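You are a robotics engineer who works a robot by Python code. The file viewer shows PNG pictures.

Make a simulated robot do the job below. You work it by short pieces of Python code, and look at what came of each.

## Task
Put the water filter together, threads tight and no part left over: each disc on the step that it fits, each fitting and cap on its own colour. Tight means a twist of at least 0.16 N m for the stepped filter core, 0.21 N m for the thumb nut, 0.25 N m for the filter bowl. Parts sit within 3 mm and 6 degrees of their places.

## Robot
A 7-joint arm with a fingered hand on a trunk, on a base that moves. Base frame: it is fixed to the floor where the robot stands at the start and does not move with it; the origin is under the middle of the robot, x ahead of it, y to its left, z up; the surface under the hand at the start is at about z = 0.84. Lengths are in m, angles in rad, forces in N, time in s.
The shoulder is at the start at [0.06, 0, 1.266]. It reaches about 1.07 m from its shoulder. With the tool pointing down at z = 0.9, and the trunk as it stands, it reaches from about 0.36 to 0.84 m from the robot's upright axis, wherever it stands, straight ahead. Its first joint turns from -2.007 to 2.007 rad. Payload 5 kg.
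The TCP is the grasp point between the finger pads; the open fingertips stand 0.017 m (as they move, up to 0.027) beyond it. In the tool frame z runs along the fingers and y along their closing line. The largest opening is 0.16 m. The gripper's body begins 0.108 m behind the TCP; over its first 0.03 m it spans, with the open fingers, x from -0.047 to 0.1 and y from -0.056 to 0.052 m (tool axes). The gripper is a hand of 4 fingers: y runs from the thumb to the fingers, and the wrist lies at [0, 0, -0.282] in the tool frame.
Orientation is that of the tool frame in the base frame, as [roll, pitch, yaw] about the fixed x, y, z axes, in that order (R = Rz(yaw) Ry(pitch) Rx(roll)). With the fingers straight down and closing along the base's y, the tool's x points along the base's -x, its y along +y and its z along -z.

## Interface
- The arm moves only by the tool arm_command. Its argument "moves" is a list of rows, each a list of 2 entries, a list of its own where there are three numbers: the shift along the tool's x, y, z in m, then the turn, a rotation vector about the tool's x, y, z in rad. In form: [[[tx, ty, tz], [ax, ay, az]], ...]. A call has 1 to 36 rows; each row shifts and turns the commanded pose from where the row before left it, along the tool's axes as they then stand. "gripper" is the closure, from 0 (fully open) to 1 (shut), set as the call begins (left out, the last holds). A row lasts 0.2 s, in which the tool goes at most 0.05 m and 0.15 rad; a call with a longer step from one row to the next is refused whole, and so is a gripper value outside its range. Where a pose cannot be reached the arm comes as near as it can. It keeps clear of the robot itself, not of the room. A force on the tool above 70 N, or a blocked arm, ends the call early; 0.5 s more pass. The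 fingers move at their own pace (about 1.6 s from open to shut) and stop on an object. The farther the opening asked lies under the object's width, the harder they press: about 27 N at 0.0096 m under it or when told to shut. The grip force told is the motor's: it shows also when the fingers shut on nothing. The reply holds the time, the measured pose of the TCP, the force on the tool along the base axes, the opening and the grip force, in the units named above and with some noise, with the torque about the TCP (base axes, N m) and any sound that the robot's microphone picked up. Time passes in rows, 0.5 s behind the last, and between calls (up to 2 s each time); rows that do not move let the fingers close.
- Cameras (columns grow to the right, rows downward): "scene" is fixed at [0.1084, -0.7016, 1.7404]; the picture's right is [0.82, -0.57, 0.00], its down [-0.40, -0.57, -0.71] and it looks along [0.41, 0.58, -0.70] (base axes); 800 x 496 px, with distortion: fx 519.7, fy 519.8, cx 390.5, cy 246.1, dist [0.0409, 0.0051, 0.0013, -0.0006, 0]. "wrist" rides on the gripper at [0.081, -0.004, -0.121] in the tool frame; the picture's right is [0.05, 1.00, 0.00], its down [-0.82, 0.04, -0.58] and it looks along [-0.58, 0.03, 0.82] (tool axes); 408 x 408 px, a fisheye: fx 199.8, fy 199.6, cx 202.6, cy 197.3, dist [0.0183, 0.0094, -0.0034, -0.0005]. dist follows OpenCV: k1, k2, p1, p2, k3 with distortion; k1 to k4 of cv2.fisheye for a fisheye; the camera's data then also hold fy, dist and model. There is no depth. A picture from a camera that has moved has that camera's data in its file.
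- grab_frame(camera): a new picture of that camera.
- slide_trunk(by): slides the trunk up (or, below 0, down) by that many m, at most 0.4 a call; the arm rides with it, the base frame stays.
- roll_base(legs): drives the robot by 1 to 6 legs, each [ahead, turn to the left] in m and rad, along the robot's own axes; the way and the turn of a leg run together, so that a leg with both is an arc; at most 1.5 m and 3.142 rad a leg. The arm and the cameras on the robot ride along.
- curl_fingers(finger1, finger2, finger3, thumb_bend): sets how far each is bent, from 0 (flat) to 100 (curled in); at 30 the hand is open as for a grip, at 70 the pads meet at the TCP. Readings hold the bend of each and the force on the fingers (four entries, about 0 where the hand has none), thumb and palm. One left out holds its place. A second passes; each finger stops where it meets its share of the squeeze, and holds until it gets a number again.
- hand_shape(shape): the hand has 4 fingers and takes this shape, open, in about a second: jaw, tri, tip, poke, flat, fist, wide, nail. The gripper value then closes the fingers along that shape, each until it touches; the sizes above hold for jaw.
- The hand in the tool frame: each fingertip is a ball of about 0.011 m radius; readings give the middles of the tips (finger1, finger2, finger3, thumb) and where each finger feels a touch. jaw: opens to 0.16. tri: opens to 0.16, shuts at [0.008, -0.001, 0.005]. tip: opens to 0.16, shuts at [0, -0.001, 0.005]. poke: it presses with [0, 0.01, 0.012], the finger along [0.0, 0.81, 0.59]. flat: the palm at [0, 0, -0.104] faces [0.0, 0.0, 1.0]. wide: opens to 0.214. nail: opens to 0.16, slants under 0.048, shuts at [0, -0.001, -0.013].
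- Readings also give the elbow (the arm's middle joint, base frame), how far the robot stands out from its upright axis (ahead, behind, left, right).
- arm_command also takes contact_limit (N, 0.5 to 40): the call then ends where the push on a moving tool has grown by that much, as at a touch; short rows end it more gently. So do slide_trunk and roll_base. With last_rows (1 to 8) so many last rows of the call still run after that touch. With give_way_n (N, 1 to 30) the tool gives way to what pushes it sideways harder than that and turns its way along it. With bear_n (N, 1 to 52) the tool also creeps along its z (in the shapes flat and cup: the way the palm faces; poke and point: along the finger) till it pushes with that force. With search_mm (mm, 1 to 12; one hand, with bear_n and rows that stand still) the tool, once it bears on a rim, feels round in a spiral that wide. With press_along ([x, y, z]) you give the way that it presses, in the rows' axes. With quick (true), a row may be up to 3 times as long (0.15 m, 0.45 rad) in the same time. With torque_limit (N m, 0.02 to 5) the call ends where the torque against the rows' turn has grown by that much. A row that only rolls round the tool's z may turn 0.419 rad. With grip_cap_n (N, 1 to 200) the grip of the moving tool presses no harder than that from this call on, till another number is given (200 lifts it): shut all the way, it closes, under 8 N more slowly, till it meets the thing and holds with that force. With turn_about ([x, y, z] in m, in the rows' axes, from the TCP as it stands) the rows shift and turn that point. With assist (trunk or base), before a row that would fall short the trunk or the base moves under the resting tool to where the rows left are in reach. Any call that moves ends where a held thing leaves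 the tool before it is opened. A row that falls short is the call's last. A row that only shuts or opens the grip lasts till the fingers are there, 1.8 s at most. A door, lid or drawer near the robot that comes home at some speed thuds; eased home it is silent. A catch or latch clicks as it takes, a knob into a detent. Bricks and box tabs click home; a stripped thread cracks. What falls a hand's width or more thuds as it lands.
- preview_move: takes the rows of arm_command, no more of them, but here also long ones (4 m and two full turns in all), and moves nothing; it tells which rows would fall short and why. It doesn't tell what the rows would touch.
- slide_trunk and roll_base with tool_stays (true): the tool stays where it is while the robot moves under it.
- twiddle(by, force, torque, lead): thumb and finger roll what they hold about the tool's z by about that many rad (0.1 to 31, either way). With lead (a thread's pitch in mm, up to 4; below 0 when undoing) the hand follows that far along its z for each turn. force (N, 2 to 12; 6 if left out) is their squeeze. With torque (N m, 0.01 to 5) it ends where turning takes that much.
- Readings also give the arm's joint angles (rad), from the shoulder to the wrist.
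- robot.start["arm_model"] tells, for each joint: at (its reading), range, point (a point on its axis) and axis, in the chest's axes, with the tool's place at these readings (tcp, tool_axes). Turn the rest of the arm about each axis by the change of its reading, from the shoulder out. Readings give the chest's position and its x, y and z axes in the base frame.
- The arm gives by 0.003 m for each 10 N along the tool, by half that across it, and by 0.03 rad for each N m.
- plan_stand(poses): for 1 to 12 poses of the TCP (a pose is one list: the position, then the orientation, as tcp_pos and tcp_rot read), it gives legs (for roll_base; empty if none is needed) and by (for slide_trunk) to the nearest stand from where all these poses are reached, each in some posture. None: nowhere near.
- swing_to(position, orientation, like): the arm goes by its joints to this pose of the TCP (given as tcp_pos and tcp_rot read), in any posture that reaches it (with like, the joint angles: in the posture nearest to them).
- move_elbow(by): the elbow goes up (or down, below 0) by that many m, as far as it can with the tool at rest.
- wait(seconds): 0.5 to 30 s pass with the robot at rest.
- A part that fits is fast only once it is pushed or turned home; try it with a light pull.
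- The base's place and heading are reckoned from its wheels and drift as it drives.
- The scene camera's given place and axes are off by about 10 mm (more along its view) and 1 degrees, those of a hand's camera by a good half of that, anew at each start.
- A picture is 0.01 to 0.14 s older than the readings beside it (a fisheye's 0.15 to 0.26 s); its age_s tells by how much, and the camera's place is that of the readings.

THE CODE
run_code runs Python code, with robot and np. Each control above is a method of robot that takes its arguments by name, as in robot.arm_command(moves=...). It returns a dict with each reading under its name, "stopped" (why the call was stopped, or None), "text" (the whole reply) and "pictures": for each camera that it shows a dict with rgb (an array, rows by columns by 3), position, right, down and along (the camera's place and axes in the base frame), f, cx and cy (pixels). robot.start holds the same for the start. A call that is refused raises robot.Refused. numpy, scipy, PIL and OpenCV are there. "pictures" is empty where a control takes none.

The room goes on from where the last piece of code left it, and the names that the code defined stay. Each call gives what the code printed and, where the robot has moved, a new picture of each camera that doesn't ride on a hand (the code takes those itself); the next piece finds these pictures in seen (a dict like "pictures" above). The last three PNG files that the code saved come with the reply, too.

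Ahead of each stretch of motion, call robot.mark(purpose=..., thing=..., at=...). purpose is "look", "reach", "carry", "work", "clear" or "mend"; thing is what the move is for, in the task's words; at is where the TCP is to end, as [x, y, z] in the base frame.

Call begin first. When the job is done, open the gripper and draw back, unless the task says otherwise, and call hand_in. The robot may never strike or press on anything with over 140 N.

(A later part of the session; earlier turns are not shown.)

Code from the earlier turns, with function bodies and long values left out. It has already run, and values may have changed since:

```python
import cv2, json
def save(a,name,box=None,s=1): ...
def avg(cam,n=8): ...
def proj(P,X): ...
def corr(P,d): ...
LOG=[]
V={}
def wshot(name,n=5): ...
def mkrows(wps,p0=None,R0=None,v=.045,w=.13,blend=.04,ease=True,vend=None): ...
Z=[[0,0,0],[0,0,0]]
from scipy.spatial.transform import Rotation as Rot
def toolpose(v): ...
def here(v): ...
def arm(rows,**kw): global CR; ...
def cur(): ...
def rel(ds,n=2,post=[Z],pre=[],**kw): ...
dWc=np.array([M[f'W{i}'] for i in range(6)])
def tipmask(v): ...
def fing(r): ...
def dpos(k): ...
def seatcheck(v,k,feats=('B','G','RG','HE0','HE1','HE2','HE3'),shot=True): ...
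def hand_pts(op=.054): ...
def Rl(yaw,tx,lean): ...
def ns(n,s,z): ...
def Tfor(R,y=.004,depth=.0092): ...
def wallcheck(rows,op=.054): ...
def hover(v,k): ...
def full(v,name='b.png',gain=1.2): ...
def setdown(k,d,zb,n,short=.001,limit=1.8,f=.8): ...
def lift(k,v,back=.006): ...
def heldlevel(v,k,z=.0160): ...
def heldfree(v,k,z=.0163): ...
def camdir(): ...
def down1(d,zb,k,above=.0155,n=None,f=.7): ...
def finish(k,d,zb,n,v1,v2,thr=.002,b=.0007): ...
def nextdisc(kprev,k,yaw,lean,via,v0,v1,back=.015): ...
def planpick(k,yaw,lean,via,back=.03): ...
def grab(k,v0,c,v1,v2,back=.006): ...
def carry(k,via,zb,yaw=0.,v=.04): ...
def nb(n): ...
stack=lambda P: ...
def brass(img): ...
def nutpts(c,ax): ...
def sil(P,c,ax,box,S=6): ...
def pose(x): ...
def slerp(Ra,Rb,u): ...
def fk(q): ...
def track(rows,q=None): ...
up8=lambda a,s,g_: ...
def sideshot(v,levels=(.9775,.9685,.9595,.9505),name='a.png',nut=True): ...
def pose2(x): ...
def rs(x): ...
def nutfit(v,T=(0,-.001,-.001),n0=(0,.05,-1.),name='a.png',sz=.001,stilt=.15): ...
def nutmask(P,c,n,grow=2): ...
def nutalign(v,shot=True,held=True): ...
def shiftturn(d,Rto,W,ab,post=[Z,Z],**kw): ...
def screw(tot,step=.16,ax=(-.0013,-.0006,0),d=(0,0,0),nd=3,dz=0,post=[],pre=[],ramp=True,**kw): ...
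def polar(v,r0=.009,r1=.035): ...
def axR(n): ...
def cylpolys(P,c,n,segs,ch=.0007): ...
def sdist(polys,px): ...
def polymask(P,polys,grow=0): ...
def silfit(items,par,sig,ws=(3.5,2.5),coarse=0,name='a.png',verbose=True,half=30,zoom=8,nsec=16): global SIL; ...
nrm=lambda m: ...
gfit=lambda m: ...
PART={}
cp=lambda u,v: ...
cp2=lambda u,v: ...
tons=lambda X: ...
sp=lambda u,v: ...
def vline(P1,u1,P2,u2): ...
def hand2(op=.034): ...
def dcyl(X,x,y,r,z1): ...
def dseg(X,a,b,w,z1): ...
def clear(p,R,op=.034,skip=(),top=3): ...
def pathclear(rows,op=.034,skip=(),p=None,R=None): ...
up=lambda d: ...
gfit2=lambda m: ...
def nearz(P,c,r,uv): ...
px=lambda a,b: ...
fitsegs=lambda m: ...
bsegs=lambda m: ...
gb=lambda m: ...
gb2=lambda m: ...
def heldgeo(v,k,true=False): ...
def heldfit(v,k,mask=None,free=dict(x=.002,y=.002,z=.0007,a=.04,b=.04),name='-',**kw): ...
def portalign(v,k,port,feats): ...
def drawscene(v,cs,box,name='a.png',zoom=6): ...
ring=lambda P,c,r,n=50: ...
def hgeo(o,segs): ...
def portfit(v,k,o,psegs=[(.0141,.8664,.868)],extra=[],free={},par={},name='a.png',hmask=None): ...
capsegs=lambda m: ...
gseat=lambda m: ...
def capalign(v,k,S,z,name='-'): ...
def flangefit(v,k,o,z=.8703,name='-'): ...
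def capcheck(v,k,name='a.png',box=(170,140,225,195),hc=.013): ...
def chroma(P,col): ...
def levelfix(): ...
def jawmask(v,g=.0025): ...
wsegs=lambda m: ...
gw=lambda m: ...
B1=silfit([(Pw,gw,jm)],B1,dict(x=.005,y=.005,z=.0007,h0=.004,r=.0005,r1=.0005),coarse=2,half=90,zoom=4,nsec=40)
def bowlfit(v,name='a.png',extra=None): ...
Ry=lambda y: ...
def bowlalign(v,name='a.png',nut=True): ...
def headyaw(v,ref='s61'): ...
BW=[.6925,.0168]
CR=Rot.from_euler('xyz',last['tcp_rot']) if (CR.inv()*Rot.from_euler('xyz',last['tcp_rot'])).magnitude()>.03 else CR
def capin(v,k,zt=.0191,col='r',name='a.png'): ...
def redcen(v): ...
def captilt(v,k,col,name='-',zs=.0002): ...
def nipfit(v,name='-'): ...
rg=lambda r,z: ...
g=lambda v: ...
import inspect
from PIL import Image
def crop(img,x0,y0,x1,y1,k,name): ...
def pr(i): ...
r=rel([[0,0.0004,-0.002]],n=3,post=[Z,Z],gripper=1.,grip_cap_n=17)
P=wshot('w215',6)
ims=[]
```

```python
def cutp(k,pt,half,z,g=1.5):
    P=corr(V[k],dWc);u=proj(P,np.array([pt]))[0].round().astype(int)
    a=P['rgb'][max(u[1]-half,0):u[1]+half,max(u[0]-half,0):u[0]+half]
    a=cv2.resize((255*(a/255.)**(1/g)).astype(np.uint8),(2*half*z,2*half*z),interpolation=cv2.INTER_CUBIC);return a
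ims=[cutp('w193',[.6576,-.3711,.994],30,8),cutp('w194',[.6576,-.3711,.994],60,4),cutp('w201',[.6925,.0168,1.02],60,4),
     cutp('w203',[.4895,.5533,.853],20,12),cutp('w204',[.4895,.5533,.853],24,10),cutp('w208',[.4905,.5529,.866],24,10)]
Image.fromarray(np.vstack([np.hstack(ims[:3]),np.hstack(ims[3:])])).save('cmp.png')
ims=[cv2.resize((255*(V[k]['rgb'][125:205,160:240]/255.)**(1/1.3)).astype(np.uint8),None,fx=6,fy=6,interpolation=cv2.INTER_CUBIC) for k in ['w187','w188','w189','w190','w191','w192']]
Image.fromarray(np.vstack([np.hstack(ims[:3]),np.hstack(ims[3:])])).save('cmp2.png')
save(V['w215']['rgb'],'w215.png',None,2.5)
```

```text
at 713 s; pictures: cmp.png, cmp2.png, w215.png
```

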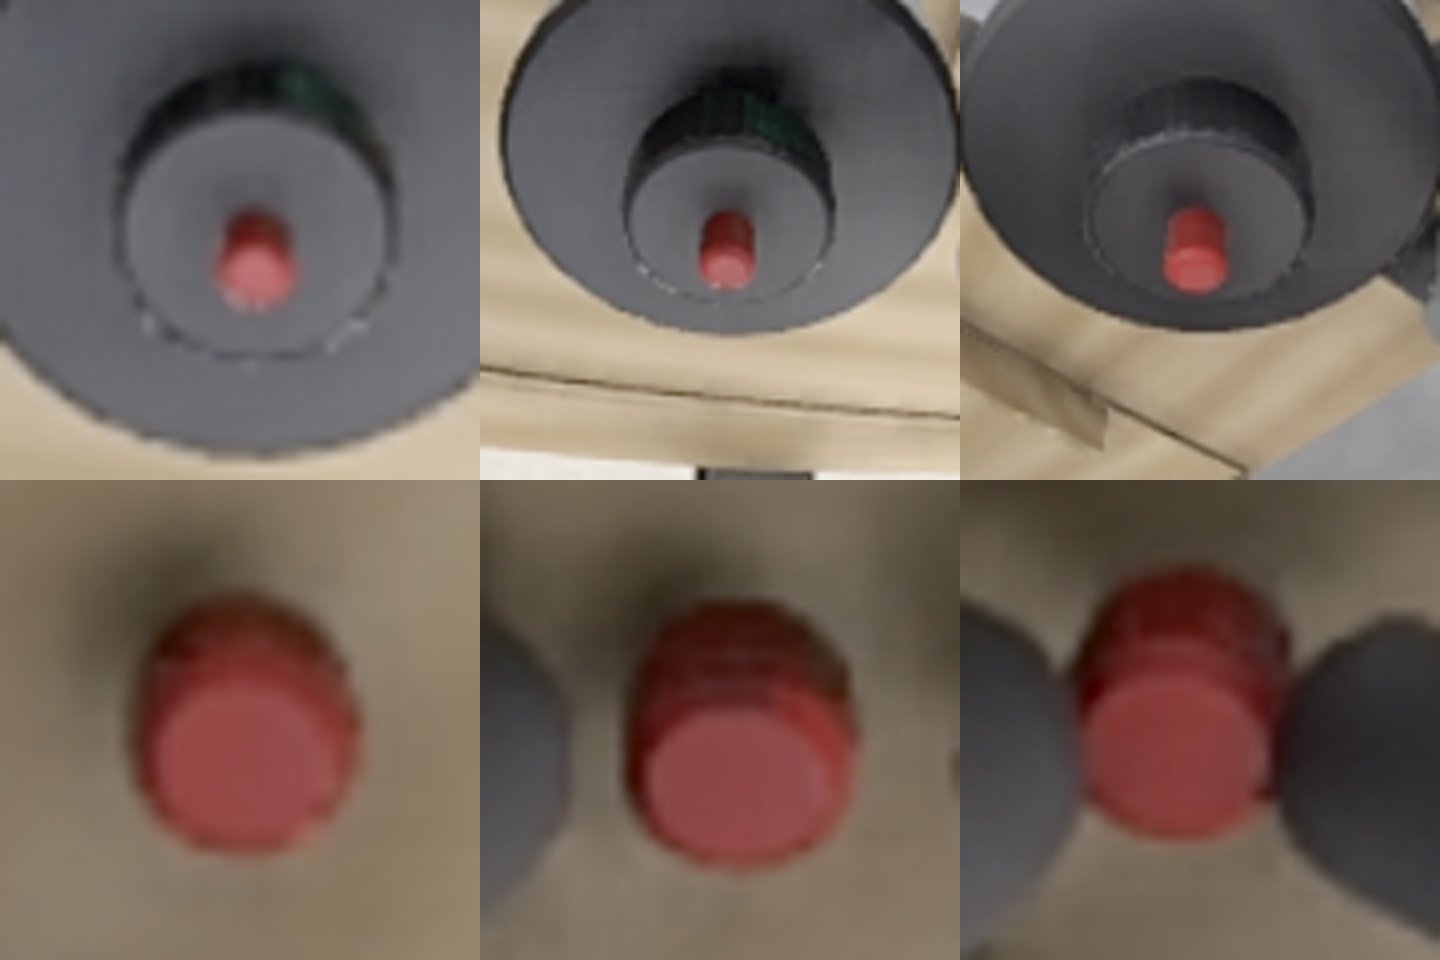

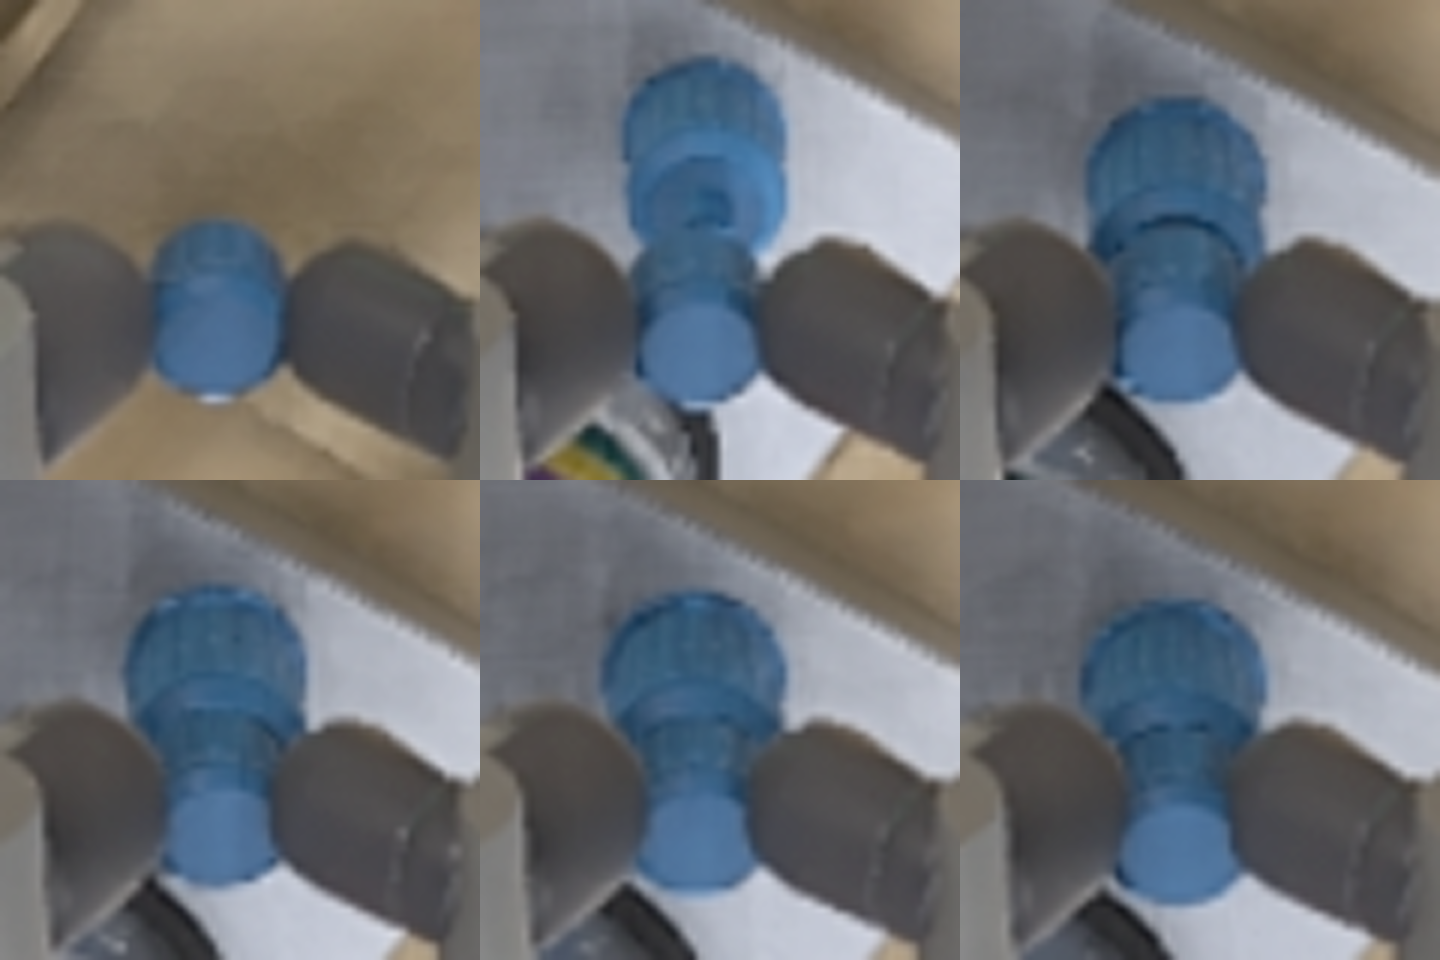

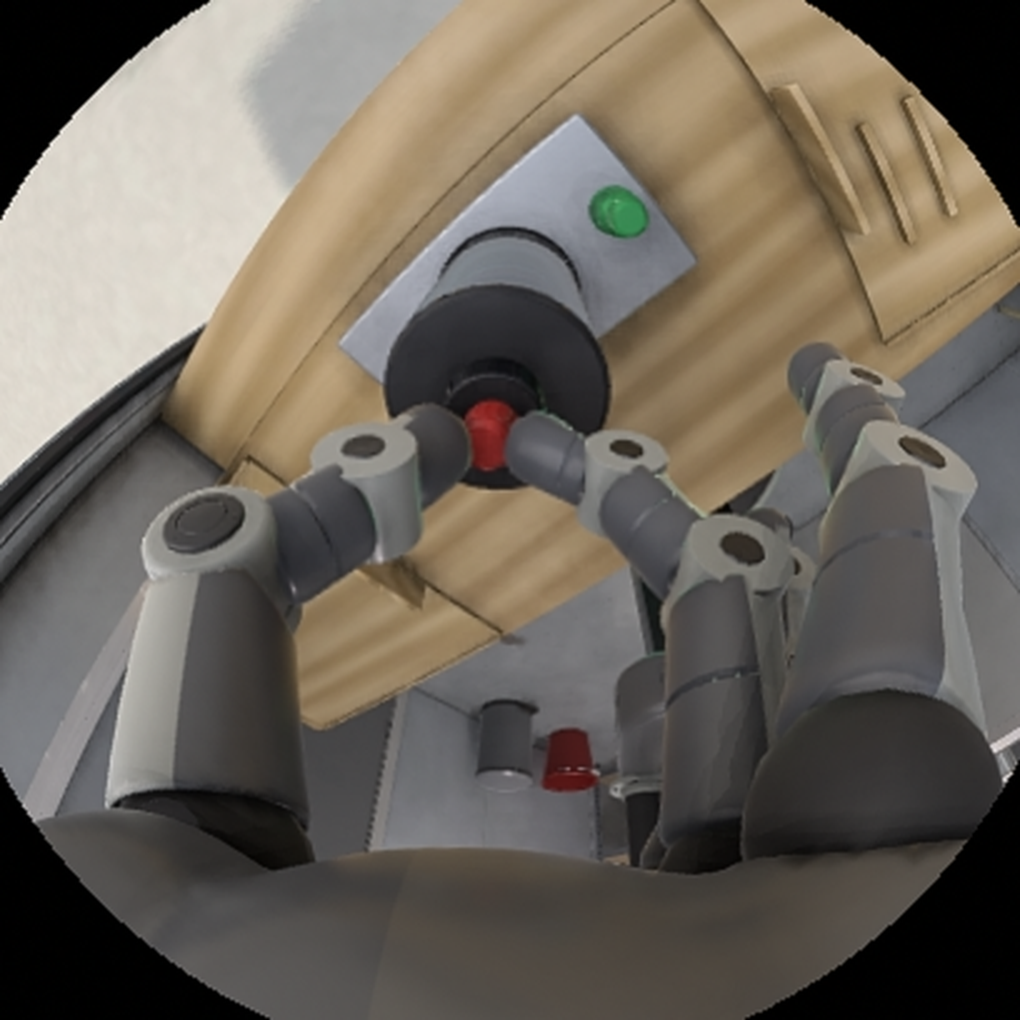

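```python
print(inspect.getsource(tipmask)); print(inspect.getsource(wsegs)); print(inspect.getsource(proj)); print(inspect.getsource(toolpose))
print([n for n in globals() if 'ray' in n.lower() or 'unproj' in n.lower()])
res={}
ims=[]
for v in ['w209','w211','w212','w213','w214','w215']:
    P=corr(V[v],dWc);tm=tipmask(v);c,n=heldgeo(v,'rc');tm|=polymask(P,cylpolys(P,c,n,capsegs(PART['rc'])),2)
    m=silfit([(P,gw,tm)],{**B1,'x':BW[0],'y':BW[1],'z':.873,'a':0.,'b':0.},dict(x=.005,y=.005,z=.01),coarse=2,half=62,zoom=4,nsec=32,name='-')
    p,R=here(v);k=np.array([m['x'],m['y'],m['z']+B1['hk']])
    print(v,'knob top in tool',(1e3*R.inv().apply(k-p)).round(2),'tool',p.round(4));res[v]=m;ims.append(SIL)
Image.fromarray(np.vstack([np.hstack(ims[:3]),np.hstack(ims[3:])])).save('cmp.png')
```

```text
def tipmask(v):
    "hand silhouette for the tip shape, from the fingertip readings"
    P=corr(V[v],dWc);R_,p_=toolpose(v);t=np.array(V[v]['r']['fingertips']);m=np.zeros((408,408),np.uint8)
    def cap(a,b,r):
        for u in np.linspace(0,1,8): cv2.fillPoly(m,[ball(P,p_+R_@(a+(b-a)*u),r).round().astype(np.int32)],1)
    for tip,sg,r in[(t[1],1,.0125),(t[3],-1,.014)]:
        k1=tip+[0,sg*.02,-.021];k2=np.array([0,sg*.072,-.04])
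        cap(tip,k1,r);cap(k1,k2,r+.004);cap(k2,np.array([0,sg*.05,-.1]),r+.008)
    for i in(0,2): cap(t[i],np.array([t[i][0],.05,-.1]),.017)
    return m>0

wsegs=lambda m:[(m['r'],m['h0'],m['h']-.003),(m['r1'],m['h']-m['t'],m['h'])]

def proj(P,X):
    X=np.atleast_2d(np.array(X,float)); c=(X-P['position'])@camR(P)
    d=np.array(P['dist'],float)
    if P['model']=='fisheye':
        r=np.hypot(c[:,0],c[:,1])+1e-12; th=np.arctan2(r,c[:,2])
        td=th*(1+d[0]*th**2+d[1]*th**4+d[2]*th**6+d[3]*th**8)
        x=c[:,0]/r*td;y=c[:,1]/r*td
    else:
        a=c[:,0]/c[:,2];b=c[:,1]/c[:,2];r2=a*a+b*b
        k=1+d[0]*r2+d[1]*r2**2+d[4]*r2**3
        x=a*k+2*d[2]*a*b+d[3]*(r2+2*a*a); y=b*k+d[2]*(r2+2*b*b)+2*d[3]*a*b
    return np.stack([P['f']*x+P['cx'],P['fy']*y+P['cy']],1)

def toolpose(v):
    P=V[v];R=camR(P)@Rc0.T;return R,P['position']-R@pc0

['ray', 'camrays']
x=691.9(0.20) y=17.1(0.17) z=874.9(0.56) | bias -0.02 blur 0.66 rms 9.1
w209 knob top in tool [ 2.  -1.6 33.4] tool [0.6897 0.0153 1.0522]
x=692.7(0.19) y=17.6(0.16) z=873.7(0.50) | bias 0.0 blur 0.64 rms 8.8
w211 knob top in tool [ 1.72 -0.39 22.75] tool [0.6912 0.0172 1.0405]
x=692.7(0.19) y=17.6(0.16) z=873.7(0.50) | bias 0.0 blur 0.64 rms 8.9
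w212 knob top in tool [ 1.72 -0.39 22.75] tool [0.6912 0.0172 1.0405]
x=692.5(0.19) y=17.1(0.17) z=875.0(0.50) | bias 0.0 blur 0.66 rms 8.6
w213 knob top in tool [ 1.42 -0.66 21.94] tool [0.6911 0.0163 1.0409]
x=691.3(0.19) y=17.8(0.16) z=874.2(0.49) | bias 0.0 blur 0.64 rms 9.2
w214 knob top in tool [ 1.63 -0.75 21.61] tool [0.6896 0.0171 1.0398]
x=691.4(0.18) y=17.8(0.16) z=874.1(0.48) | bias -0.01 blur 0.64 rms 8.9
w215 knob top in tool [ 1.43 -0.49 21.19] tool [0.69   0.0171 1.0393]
at 713 s; pictures: cmp.png
```

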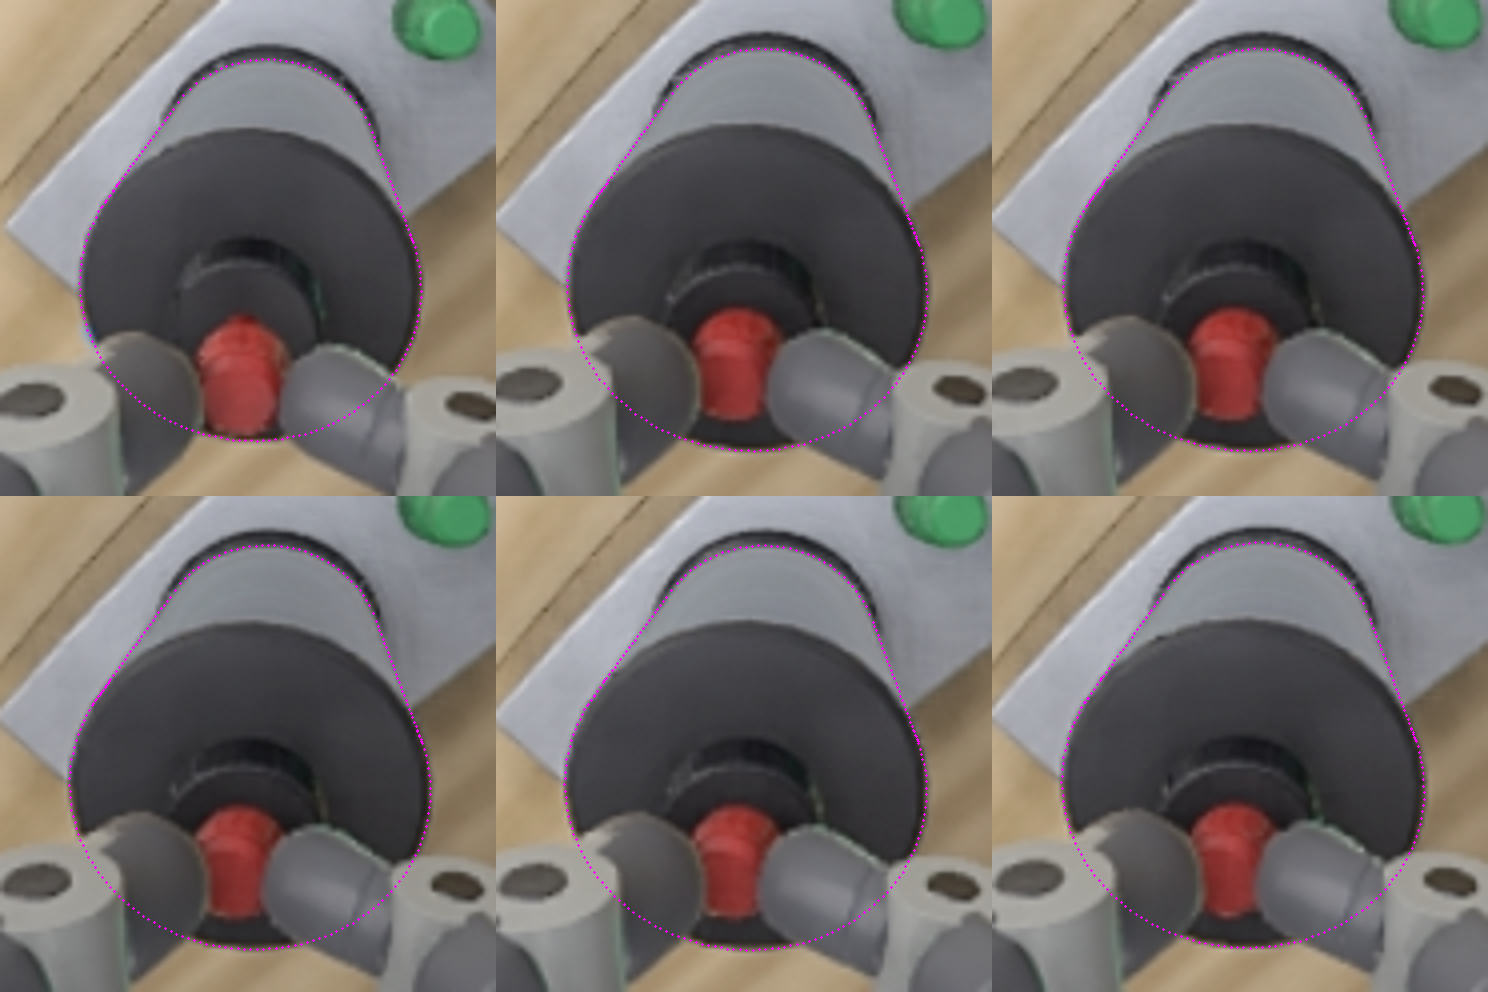

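```python
for i in [219,220,221,222,243,244,245,246,286,287,288]+list(range(289,len(LOG))):
    r=LOG[i];print(i,r['contact_force'],r.get('mean force'),r['moment'],r['tcp_rot'])
g=robot.grab_frame(camera='wrist');print(g.keys());print(g['text'])
ims=[]
for v in ['w208','w209','w212','w213','w214','w215']:
    print(v);captilt(v,'rc','r','-',zs=.0002);ims.append(SIL)
Image.fromarray(np.vstack([np.hstack(ims[:3]),np.hstack(ims[3:])])).save('cmp.png')
```

```text
219 [-1.3, 0.1, 0.9] [-0.71, 0.13, -0.4] [0.0, 0.03, 0.0] [3.109, 0.002, -0.967]
220 [-0.8, -0.1, 5.5] None [0.0, -0.01, 0.0] [3.111, 0.002, -0.967]
221 [-0.6, 0.1, 5.5] [-1.4, 0.22, 4.66] [0.0, 0.03, 0.0] [3.111, 0.002, -0.967]
222 [-1.5, -0.4, 10.2] [-1.49, 0.36, 9.79] [-0.04, 0.01, 0.0] [3.111, -0.001, -0.958]
243 [0.0, 0.0, 0.4] [-0.23, 0.29, -0.08] [0.02, 0.01, 0.01] [3.103, 0.0, 2.294]
244 [-0.4, 1.9, 1.9] [-2.0, 2.18, 3.58] [-0.01, 0.03, 0.01] [3.103, 0.0, 2.294]
245 [-2.6, 1.4, 8.9] [-2.87, 0.99, 8.55] [0.05, -0.02, -0.05] [3.102, 0.0, 2.294]
246 [-4.7, 1.4, 10.3] [-3.25, 1.67, 10.65] [-0.03, 0.02, -0.01] [3.102, 0.002, 2.294]
286 [0.2, 0.5, 0.5] [-0.12, -0.09, -0.15] [0.02, 0.03, -0.01] [-3.11, 0.03, -0.553]
287 [-0.2, -0.5, 1.5] None [-0.02, -0.03, 0.0] [-3.11, 0.03, -0.553]
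288 [0.1, -0.2, 1.2] [-0.27, -0.21, 1.97] [0.01, 0.02, 0.0] [-3.11, 0.03, -0.553]
289 [-1.3, 1.6, 5.8] [-1.34, 1.42, 6.79] [0.06, 0.04, -0.01] [-3.106, 0.031, -0.556]
290 [-0.1, 2.2, 9.1] [0.4, 1.36, 8.28] [0.06, -0.04, 0.01] [-3.105, 0.028, -0.555]
291 [-2.3, 0.4, 12.2] [-2.24, 0.59, 12.53] [0.07, -0.02, 0.02] [-3.105, 0.027, -0.554]
dict_keys(['stopped', 'text', 'taken', 'pictures'])
taken
w208
x=491.0(0.19) y=554.2(0.18) z=856.9(0.20) a=0.067(0.03) b=0.050(0.03) | bias -0.13 blur 0.83 rms 10.3
  bottom [ 0.4  -1.45 19.13] axis [ 0.022 -0.07  -0.997]
w209
x=692.1(0.27) y=17.2(0.23) z=1033.2(0.20) a=-0.003(0.04) b=0.020(0.03) | bias 0.05 blur 1.0 rms 15.9
  bottom [ 1.71 -2.29 19.08] axis [-0.045 -0.046 -0.998]
w212
x=693.5(0.23) y=18.2(0.21) z=1021.4(0.20) a=-0.050(0.05) b=-0.020(0.04) | bias 0.06 blur 0.93 rms 14.8
  bottom [ 1.98 -1.39 19.05] axis [-0.061  0.009 -0.998]
w213
x=693.1(0.25) y=17.4(0.24) z=1021.9(0.20) a=-0.018(0.05) b=0.012(0.05) | bias 0.08 blur 0.85 rms 9.8
  bottom [ 1.76 -1.38 19.05] axis [-0.052 -0.036 -0.998]
w214
x=691.8(0.27) y=18.2(0.25) z=1020.8(0.20) a=-0.027(0.05) b=-0.001(0.05) | bias 0.06 blur 0.91 rms 10.3
  bottom [ 1.78 -1.37 19.06] axis [-0.051 -0.022 -0.998]
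w215
x=691.7(0.24) y=18.3(0.24) z=1020.3(0.20) a=-0.023(0.05) b=-0.004(0.05) | bias 0.11 blur 0.84 rms 12.1
  bottom [ 1.32 -1.18 19.05] axis [-0.046 -0.022 -0.999]
at 713 s; pictures: cmp.png
```

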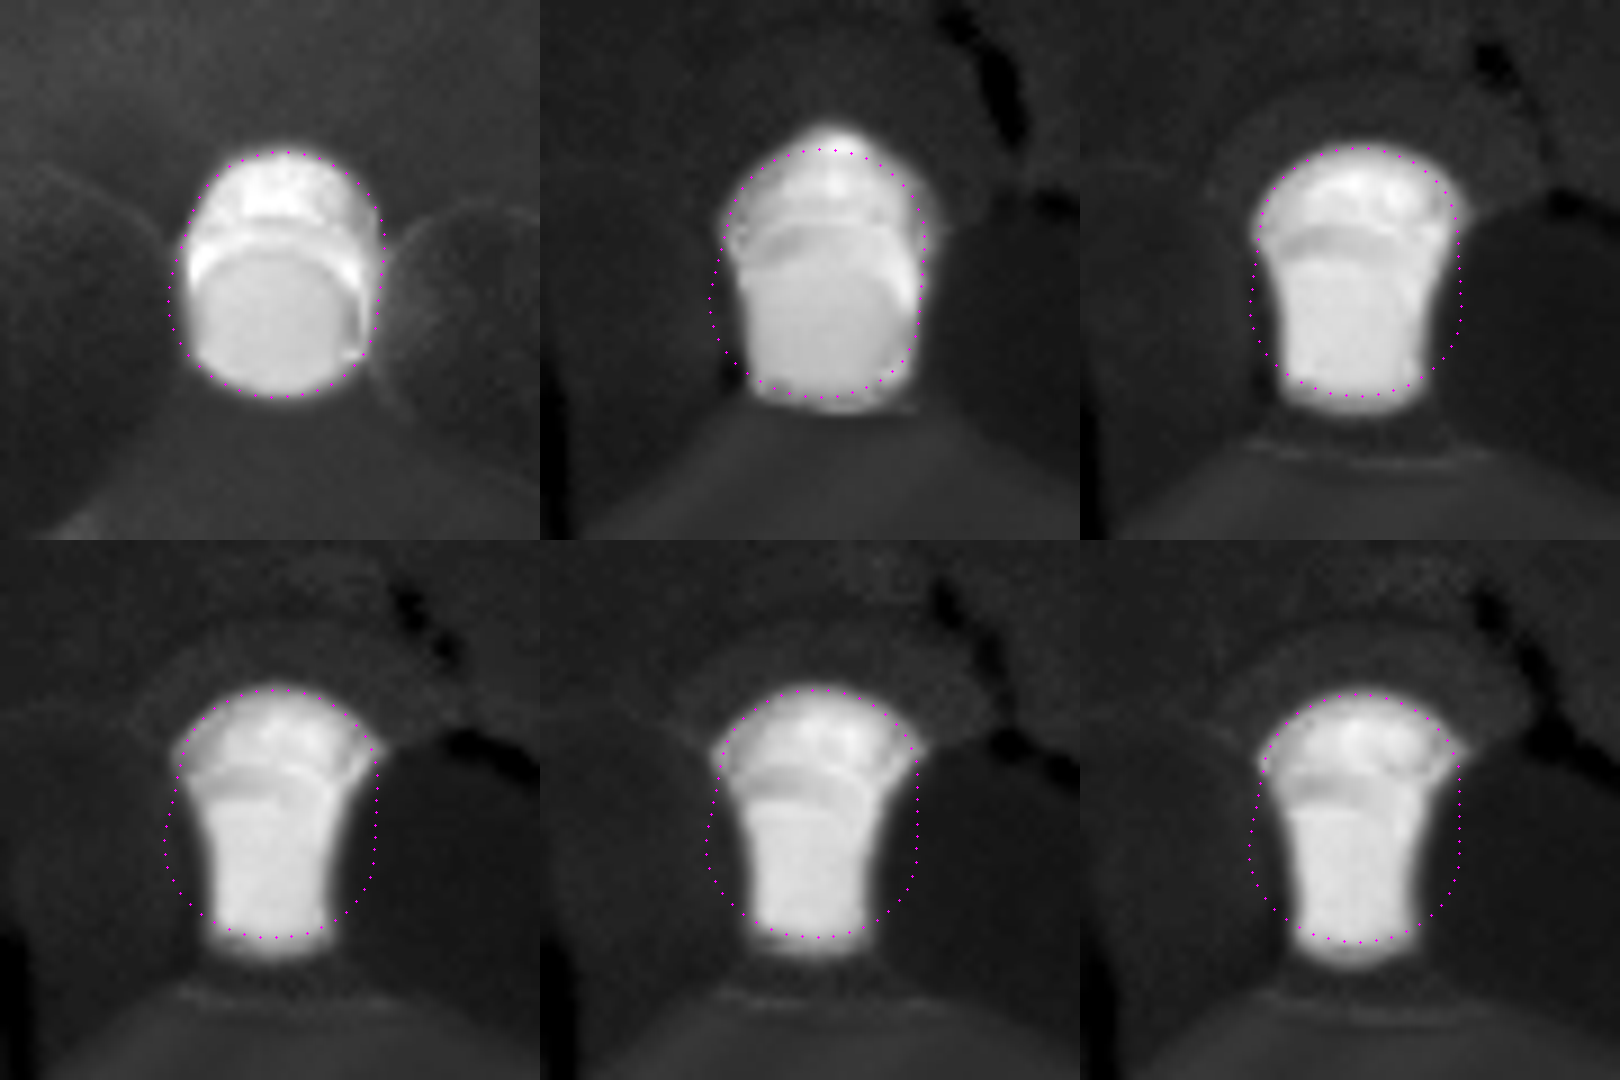

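```python
r=rel([[-0.0003,0.0,-0.003]],n=3,post=[Z,Z],gripper=1.,grip_cap_n=17)
fing(r)
P=wshot('w216',6)
crop(P['rgb'],165,135,230,200,14,'w216.png')
def knobtool(v):
    P=corr(V[v],dWc);tm=tipmask(v);c,n=heldgeo(v,'rc');tm|=polymask(P,cylpolys(P,c,n,capsegs(PART['rc'])),2)
    m=silfit([(P,gw,tm)],{**B1,'x':BW[0],'y':BW[1],'z':.874,'a':0.,'b':0.},dict(x=.005,y=.005,z=.01),coarse=2,half=62,zoom=4,nsec=32,name='-')
    p,R=here(v);k=np.array([m['x'],m['y'],m['z']+B1['hk']])
    print(v,'knob top in tool',(1e3*R.inv().apply(k-p)).round(2),'tool',p.round(4));return m
knobtool('w216');captilt('w216','rc','r','-')
```

```text
t 714.0 pos [0.6904, 0.0166, 1.0392] rot [-3.101, 0.023, -0.555] F [0.5, 1.8, 17.5] M [0.14, -0.04, 0.0] op 0.0125 gf 16.7  
   > mean force: [0.57, 1.39, 18.52]
   > touch: [-, [0.0009, 0.0063, 0.0071], -, [0.0002, -0.0107, 0.0083]]
   > stops so far: 1
  tips [-0.0003, 0.0142, 0.0065] [0.0, -0.0177, 0.0029] spare z 0.004 ff [0.0, 18.5, 0.0, 0.0, 24.1, 0.0] touch [None, [0.0009, 0.0063, 0.0071], None, [0.0002, -0.0107, 0.0083]]
x=691.8(0.18) y=15.7(0.15) z=874.3(0.47) | bias -0.0 blur 0.64 rms 9.2
w216 knob top in tool [ 1.95 -0.32 20.5 ] tool [0.69   0.0154 1.0388]
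x=691.7(0.24) y=16.7(0.25) z=1019.8(0.20) a=-0.004(0.05) b=0.012(0.05) | bias 0.1 blur 0.9 rms 12.9
  bottom [ 1.27 -1.15 19.05] axis [-0.034 -0.05  -0.998]
at 714 s; pictures: scene, w216.png
```

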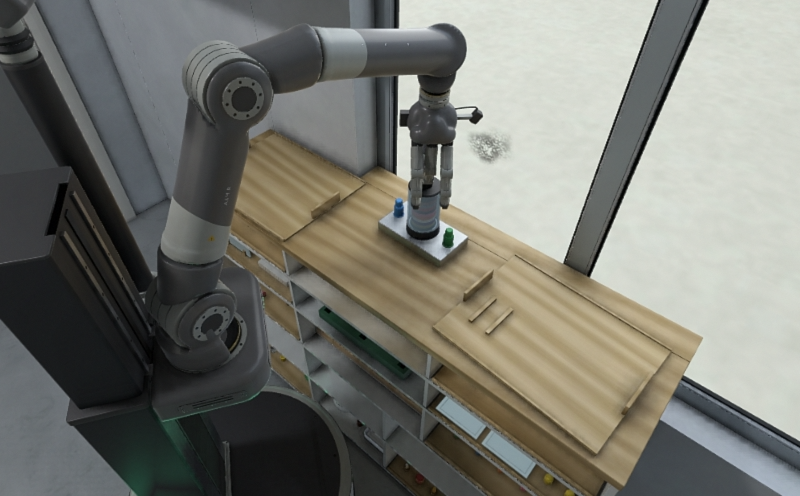

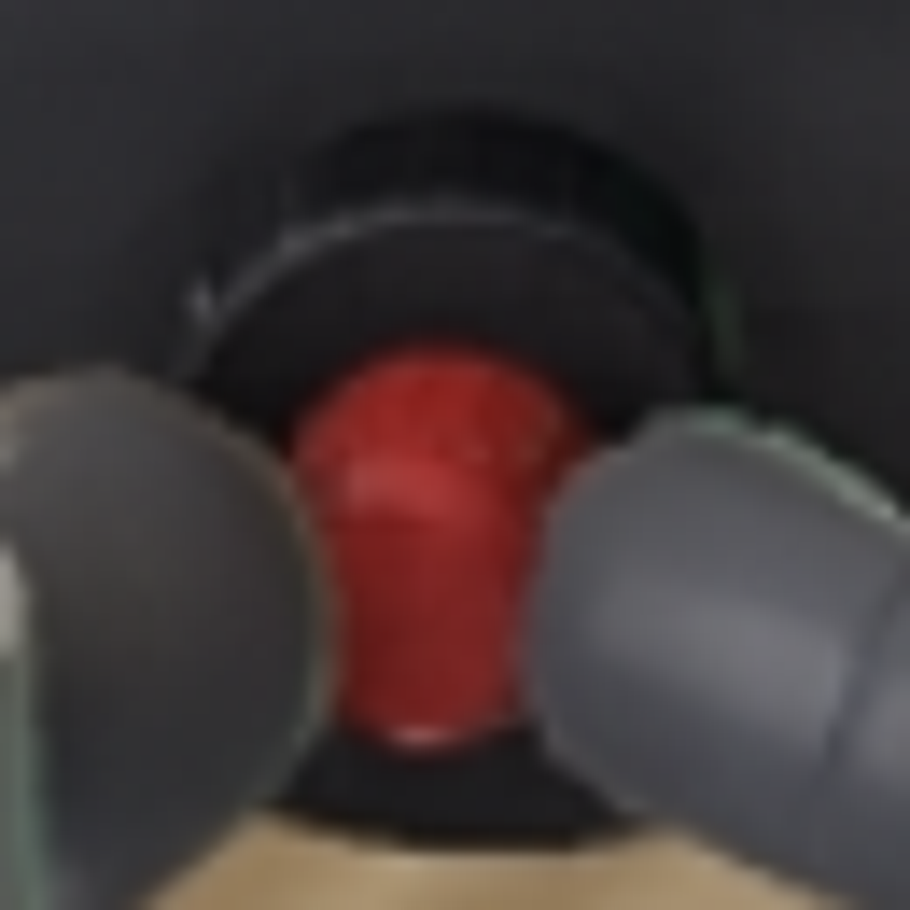

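```python
ax=CR.inv().apply([0,0,-1.]);print(ax)
rows=[[[0,0,0],(ax*0.06+np.array([0.011,0,0])).round(5).tolist()]]*4+[Z,Z]
r=arm(rows,gripper=1.,grip_cap_n=17,turn_about=[0.0015,-0.0015,0.008],torque_limit=0.2)
fing(r)
P=wshot('w217',6)
crop(P['rgb'],165,135,230,200,14,'w217.png')
knobtool('w217');captilt('w217','rc','r','-')
```

```text
[0.0295 0.0323 0.999 ]
t 715.3 pos [0.6907, 0.0159, 1.0388] rot [-3.057, 0.029, -0.797] F [-0.8, 0.6, 13.5] M [0.09, -0.03, -0.01] op 0.0127 gf 17.1  
   > mean force: [-0.34, 0.34, 15.27]
   > touch: [-, [0.0002, 0.0053, 0.0064], -, [-0.0002, -0.0105, 0.0076]]
   > stops so far: 1
  tips [-0.0003, 0.0142, 0.0065] [0.0, -0.0177, 0.0029] spare z 0.004 ff [0.0, 17.5, 0.1, 0.0, 21.2, 0.1] touch [None, [0.0002, 0.0053, 0.0064], None, [-0.0002, -0.0105, 0.0076]]
x=693.1(0.12) y=17.9(0.19) z=874.5(0.45) | bias -0.03 blur 0.6 rms 9.4
w217 knob top in tool [ 2.11 -0.48 19.01] tool [0.6905 0.0176 1.0374]
x=693.4(0.22) y=18.8(0.27) z=1018.5(0.20) a=-0.033(0.05) b=-0.009(0.05) | bias 0.03 blur 0.91 rms 16.0
  bottom [ 1.67 -1.28 19.05] axis [-0.045 -0.055 -0.997]
at 715 s; pictures: scene, w217.png
```

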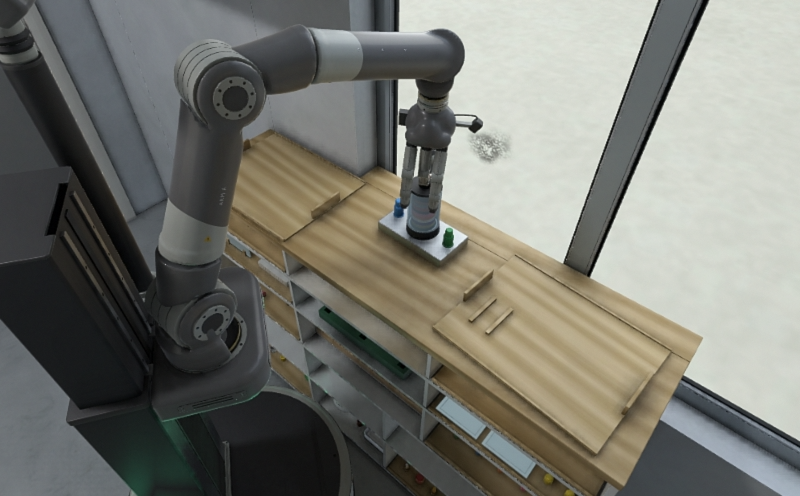

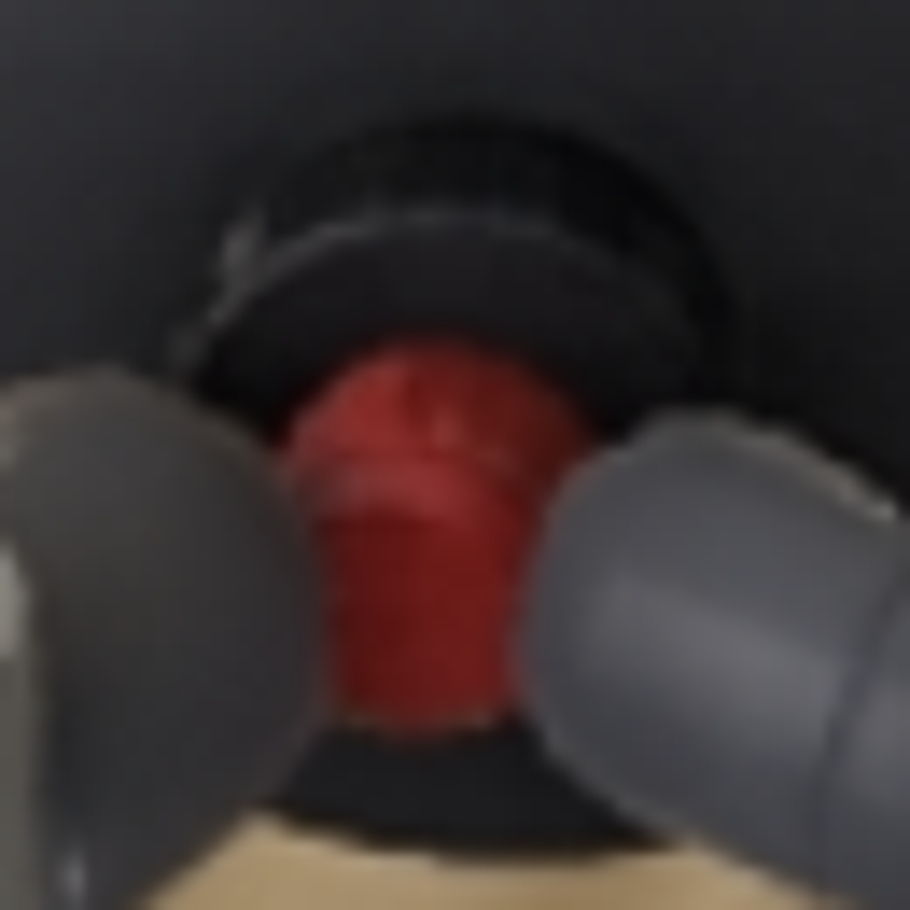

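```python
ax=CR.inv().apply([0,0,-1.]);print(ax)
rows=[[(ax*0.000625).round(6).tolist(),(ax*0.06).round(5).tolist()]]*4+[Z,Z]
r=arm(rows,gripper=1.,grip_cap_n=17,turn_about=[0.0018,-0.0013,0.012],torque_limit=0.2)
fing(r)
P=wshot('w218',6)
crop(P['rgb'],165,135,230,200,14,'w218.png')
knobtool('w218');captilt('w218','rc','r','-')
```

```text
[0.0348 0.0758 0.9965]
t 717.0 pos [0.6911, 0.016, 1.0363] rot [-3.057, 0.03, -1.033] F [-0.9, -0.4, 15.7] M [0.02, -0.05, 0.06] op 0.0155 gf 7.1  
   > mean force: [-0.78, -0.32, 17.31]
   > touch: [-, [0.0019, 0.0073, 0.0098], -, [0.0003, -0.0105, 0.0068]]
   > heard: snap
   > stops so far: 1
  tips [-0.0001, 0.0133, 0.0047] [0.0002, -0.0202, 0.004] spare z -0.0025 ff [0.0, 17.3, 0.0, 0.0, 10.8, 0.0] touch [None, [0.0019, 0.0073, 0.0098], None, [0.0003, -0.0105, 0.0068]]
x=692.4(0.09) y=16.6(0.21) z=873.7(0.46) | bias 0.08 blur 0.6 rms 10.7
w218 knob top in tool [ 1.96 -0.41 18.1 ] tool [0.69   0.0168 1.0357]
x=692.8(0.20) y=18.1(0.29) z=1016.8(0.20) a=-0.067(0.03) b=0.000(0.05) | bias 0.09 blur 0.94 rms 15.2
  bottom [ 0.86 -1.48 19.07] axis [-0.062 -0.028 -0.998]
at 717 s; pictures: scene, w218.png
```

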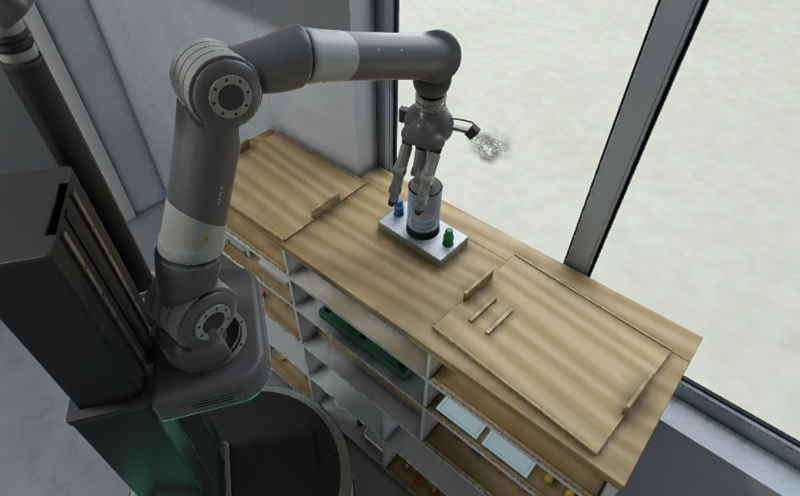

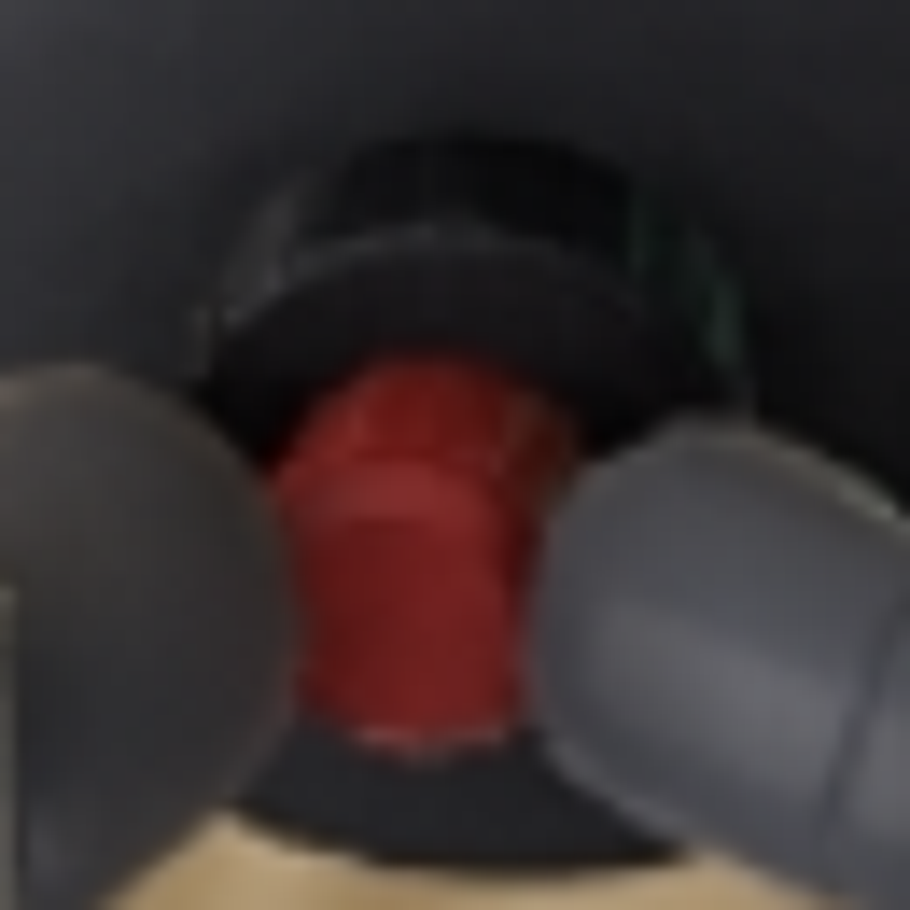

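```python
r=rel([[0,0,0.0105]],n=3,post=[Z,Z,Z],gripper=1.,grip_cap_n=12)
fing(r)
P=wshot('w219',6)
crop(P['rgb'],165,135,230,200,14,'w219.png')
knobtool('w219');captilt('w219','rc','r','-')
```

```text
t 718.5 pos [0.6911, 0.0161, 1.0374] rot [-3.064, 0.03, -1.037] F [0.5, -2.5, -1.7] M [0.0, -0.08, 0.08] op 0.0124 gf 12.2  
   > mean force: [0.32, -2.26, -1.71]
   > touch: [-, [-0.0014, 0.0069, 0.0066], -, [0.001, -0.01, 0.0096]]
   > stops so far: 1
  tips [0.0008, 0.0149, 0.0065] [0.0004, -0.0183, 0.0029] spare z 0.0042 ff [0.0, 9.4, 0.0, 0.0, 7.3, 0.0] touch [None, [-0.0014, 0.0069, 0.0066], None, [0.001, -0.01, 0.0096]]
x=692.7(0.10) y=16.4(0.22) z=873.2(0.47) | bias -0.0 blur 0.63 rms 10.8
w219 knob top in tool [ 1.75 -0.42 20.04] tool [0.6904 0.0164 1.0372]
x=694.0(0.20) y=17.1(0.26) z=1018.3(0.20) a=-0.102(0.04) b=-0.072(0.05) | bias -0.05 blur 0.84 rms 15.8
  bottom [ 1.76 -1.98 19.13] axis [-0.02   0.045 -0.999]
at 719 s; pictures: scene, w219.png
```

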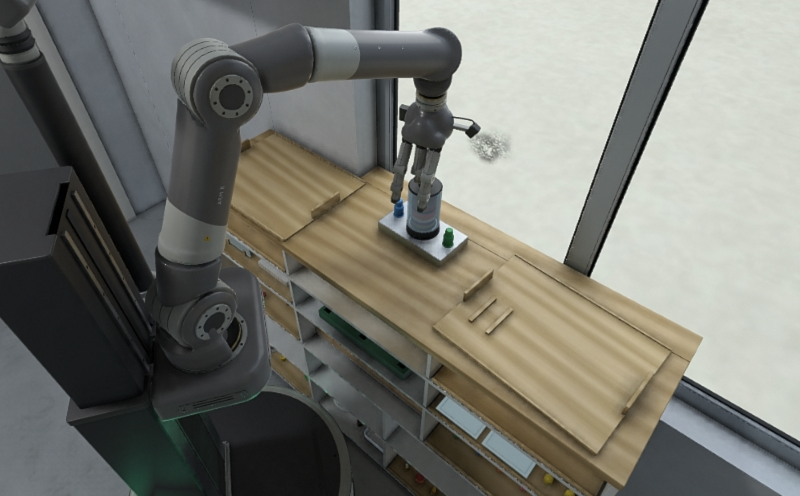

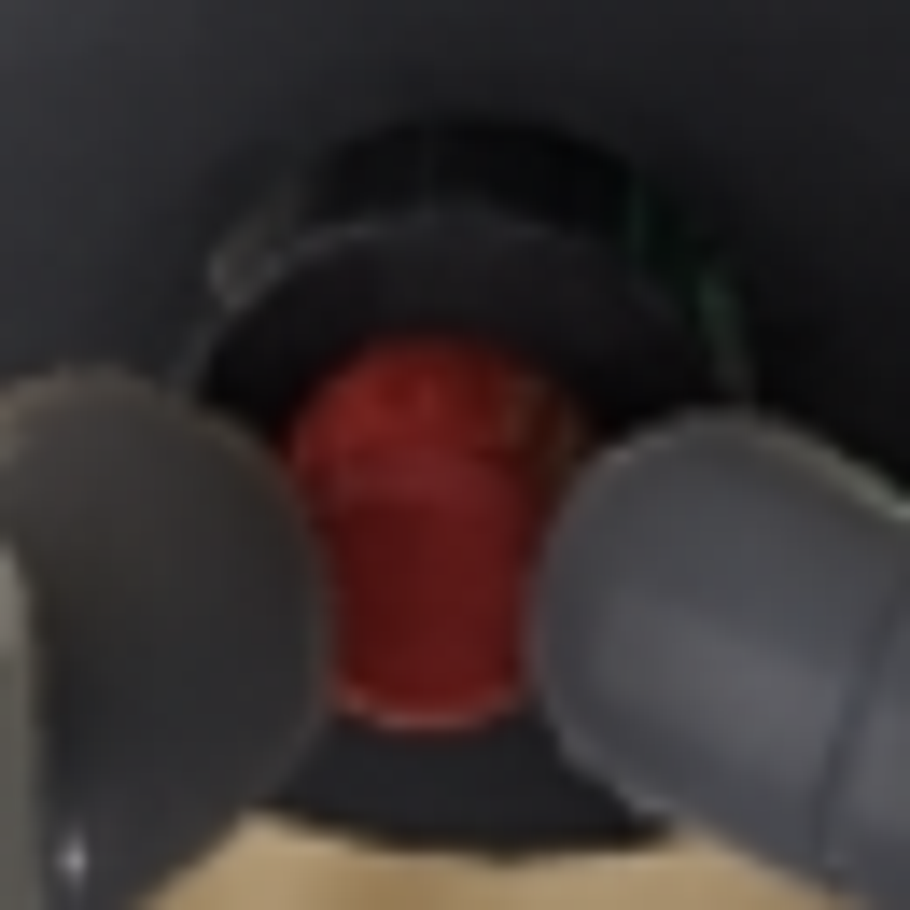

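```python
p0,R0=cur()
Rf=Rot.from_euler('xyz',[np.pi,0,-1.037])
wps=[(p0+[0,0,0.055],R0),(np.array([0.52,-0.03,1.12]),Rf)]
rows=mkrows(wps,p0,CR)
print(len(rows)); print(np.round([r[0] for r in rows],4))
print(robot.preview_move(moves=[Z]+rows)['text'])
print(pathclear(rows,0.16))
```

```text
7
[[-0.0008 -0.0017 -0.0221]
 [-0.0055  0.013  -0.0348]
 [-0.0108  0.0375 -0.0099]
 [-0.0108  0.038  -0.0079]
 [-0.0108  0.0381 -0.0074]
 [-0.0075  0.0268 -0.0048]
 [-0.0037  0.0134 -0.0022]]
every row is in reach
fingertips at the last pose, as now bent (base frame): [[0.454, -0.104, 1.118], [0.508, -0.037, 1.115], [0.423, -0.052, 1.117], [0.536, -0.02, 1.118]]
rows 7 [(18, 'glass', 'thumb', 0), (61, 'bowl', 'f2', 0), (141, 'gfit', 'spare', 0), (157, 'over', 'box', 4)] every row is in reach
None
at 719 s; pictures: scene
```

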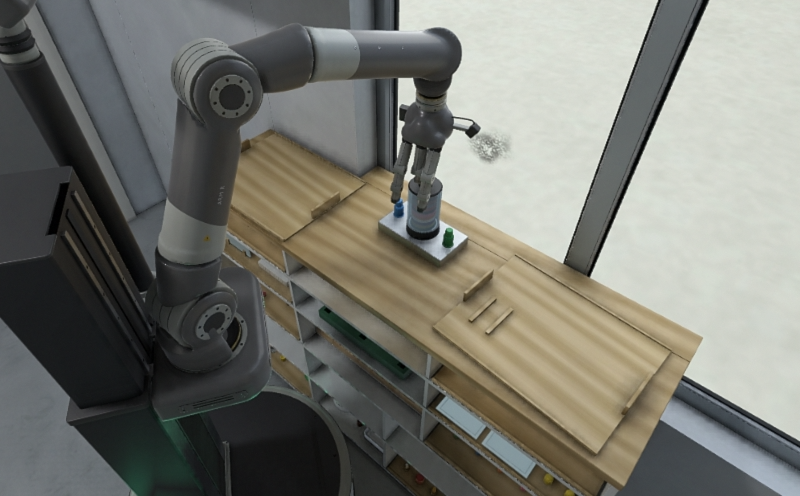

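```python
robot.mark(purpose='clear',thing='red cap',at=[0.52,-0.03,1.12])
pre=[[CR.inv().apply([0,0,0.0002]).round(6).tolist(),[0,0,0]],[CR.inv().apply([0,0,0.003]).round(6).tolist(),[0,0,0]]]
r=arm(pre+rows+[Z],gripper=0.)
P=wshot('w220',8)
S=avg('scene',16);V['s69']=S
save(P['rgb'],'w220.png',None,2.5)
crop(S['rgb'],365,155,485,275,8,'s69.png')
```

```text
t 722.3 pos [0.5196, -0.0301, 1.1253] rot [-3.141, 0.0, -1.038] F [-0.1, -0.6, 0.8] M [0.03, 0.02, 0.02] op 0.16 gf 0.1  
   > stops so far: 1
at 722 s; pictures: scene, w220.png, s69.png
```

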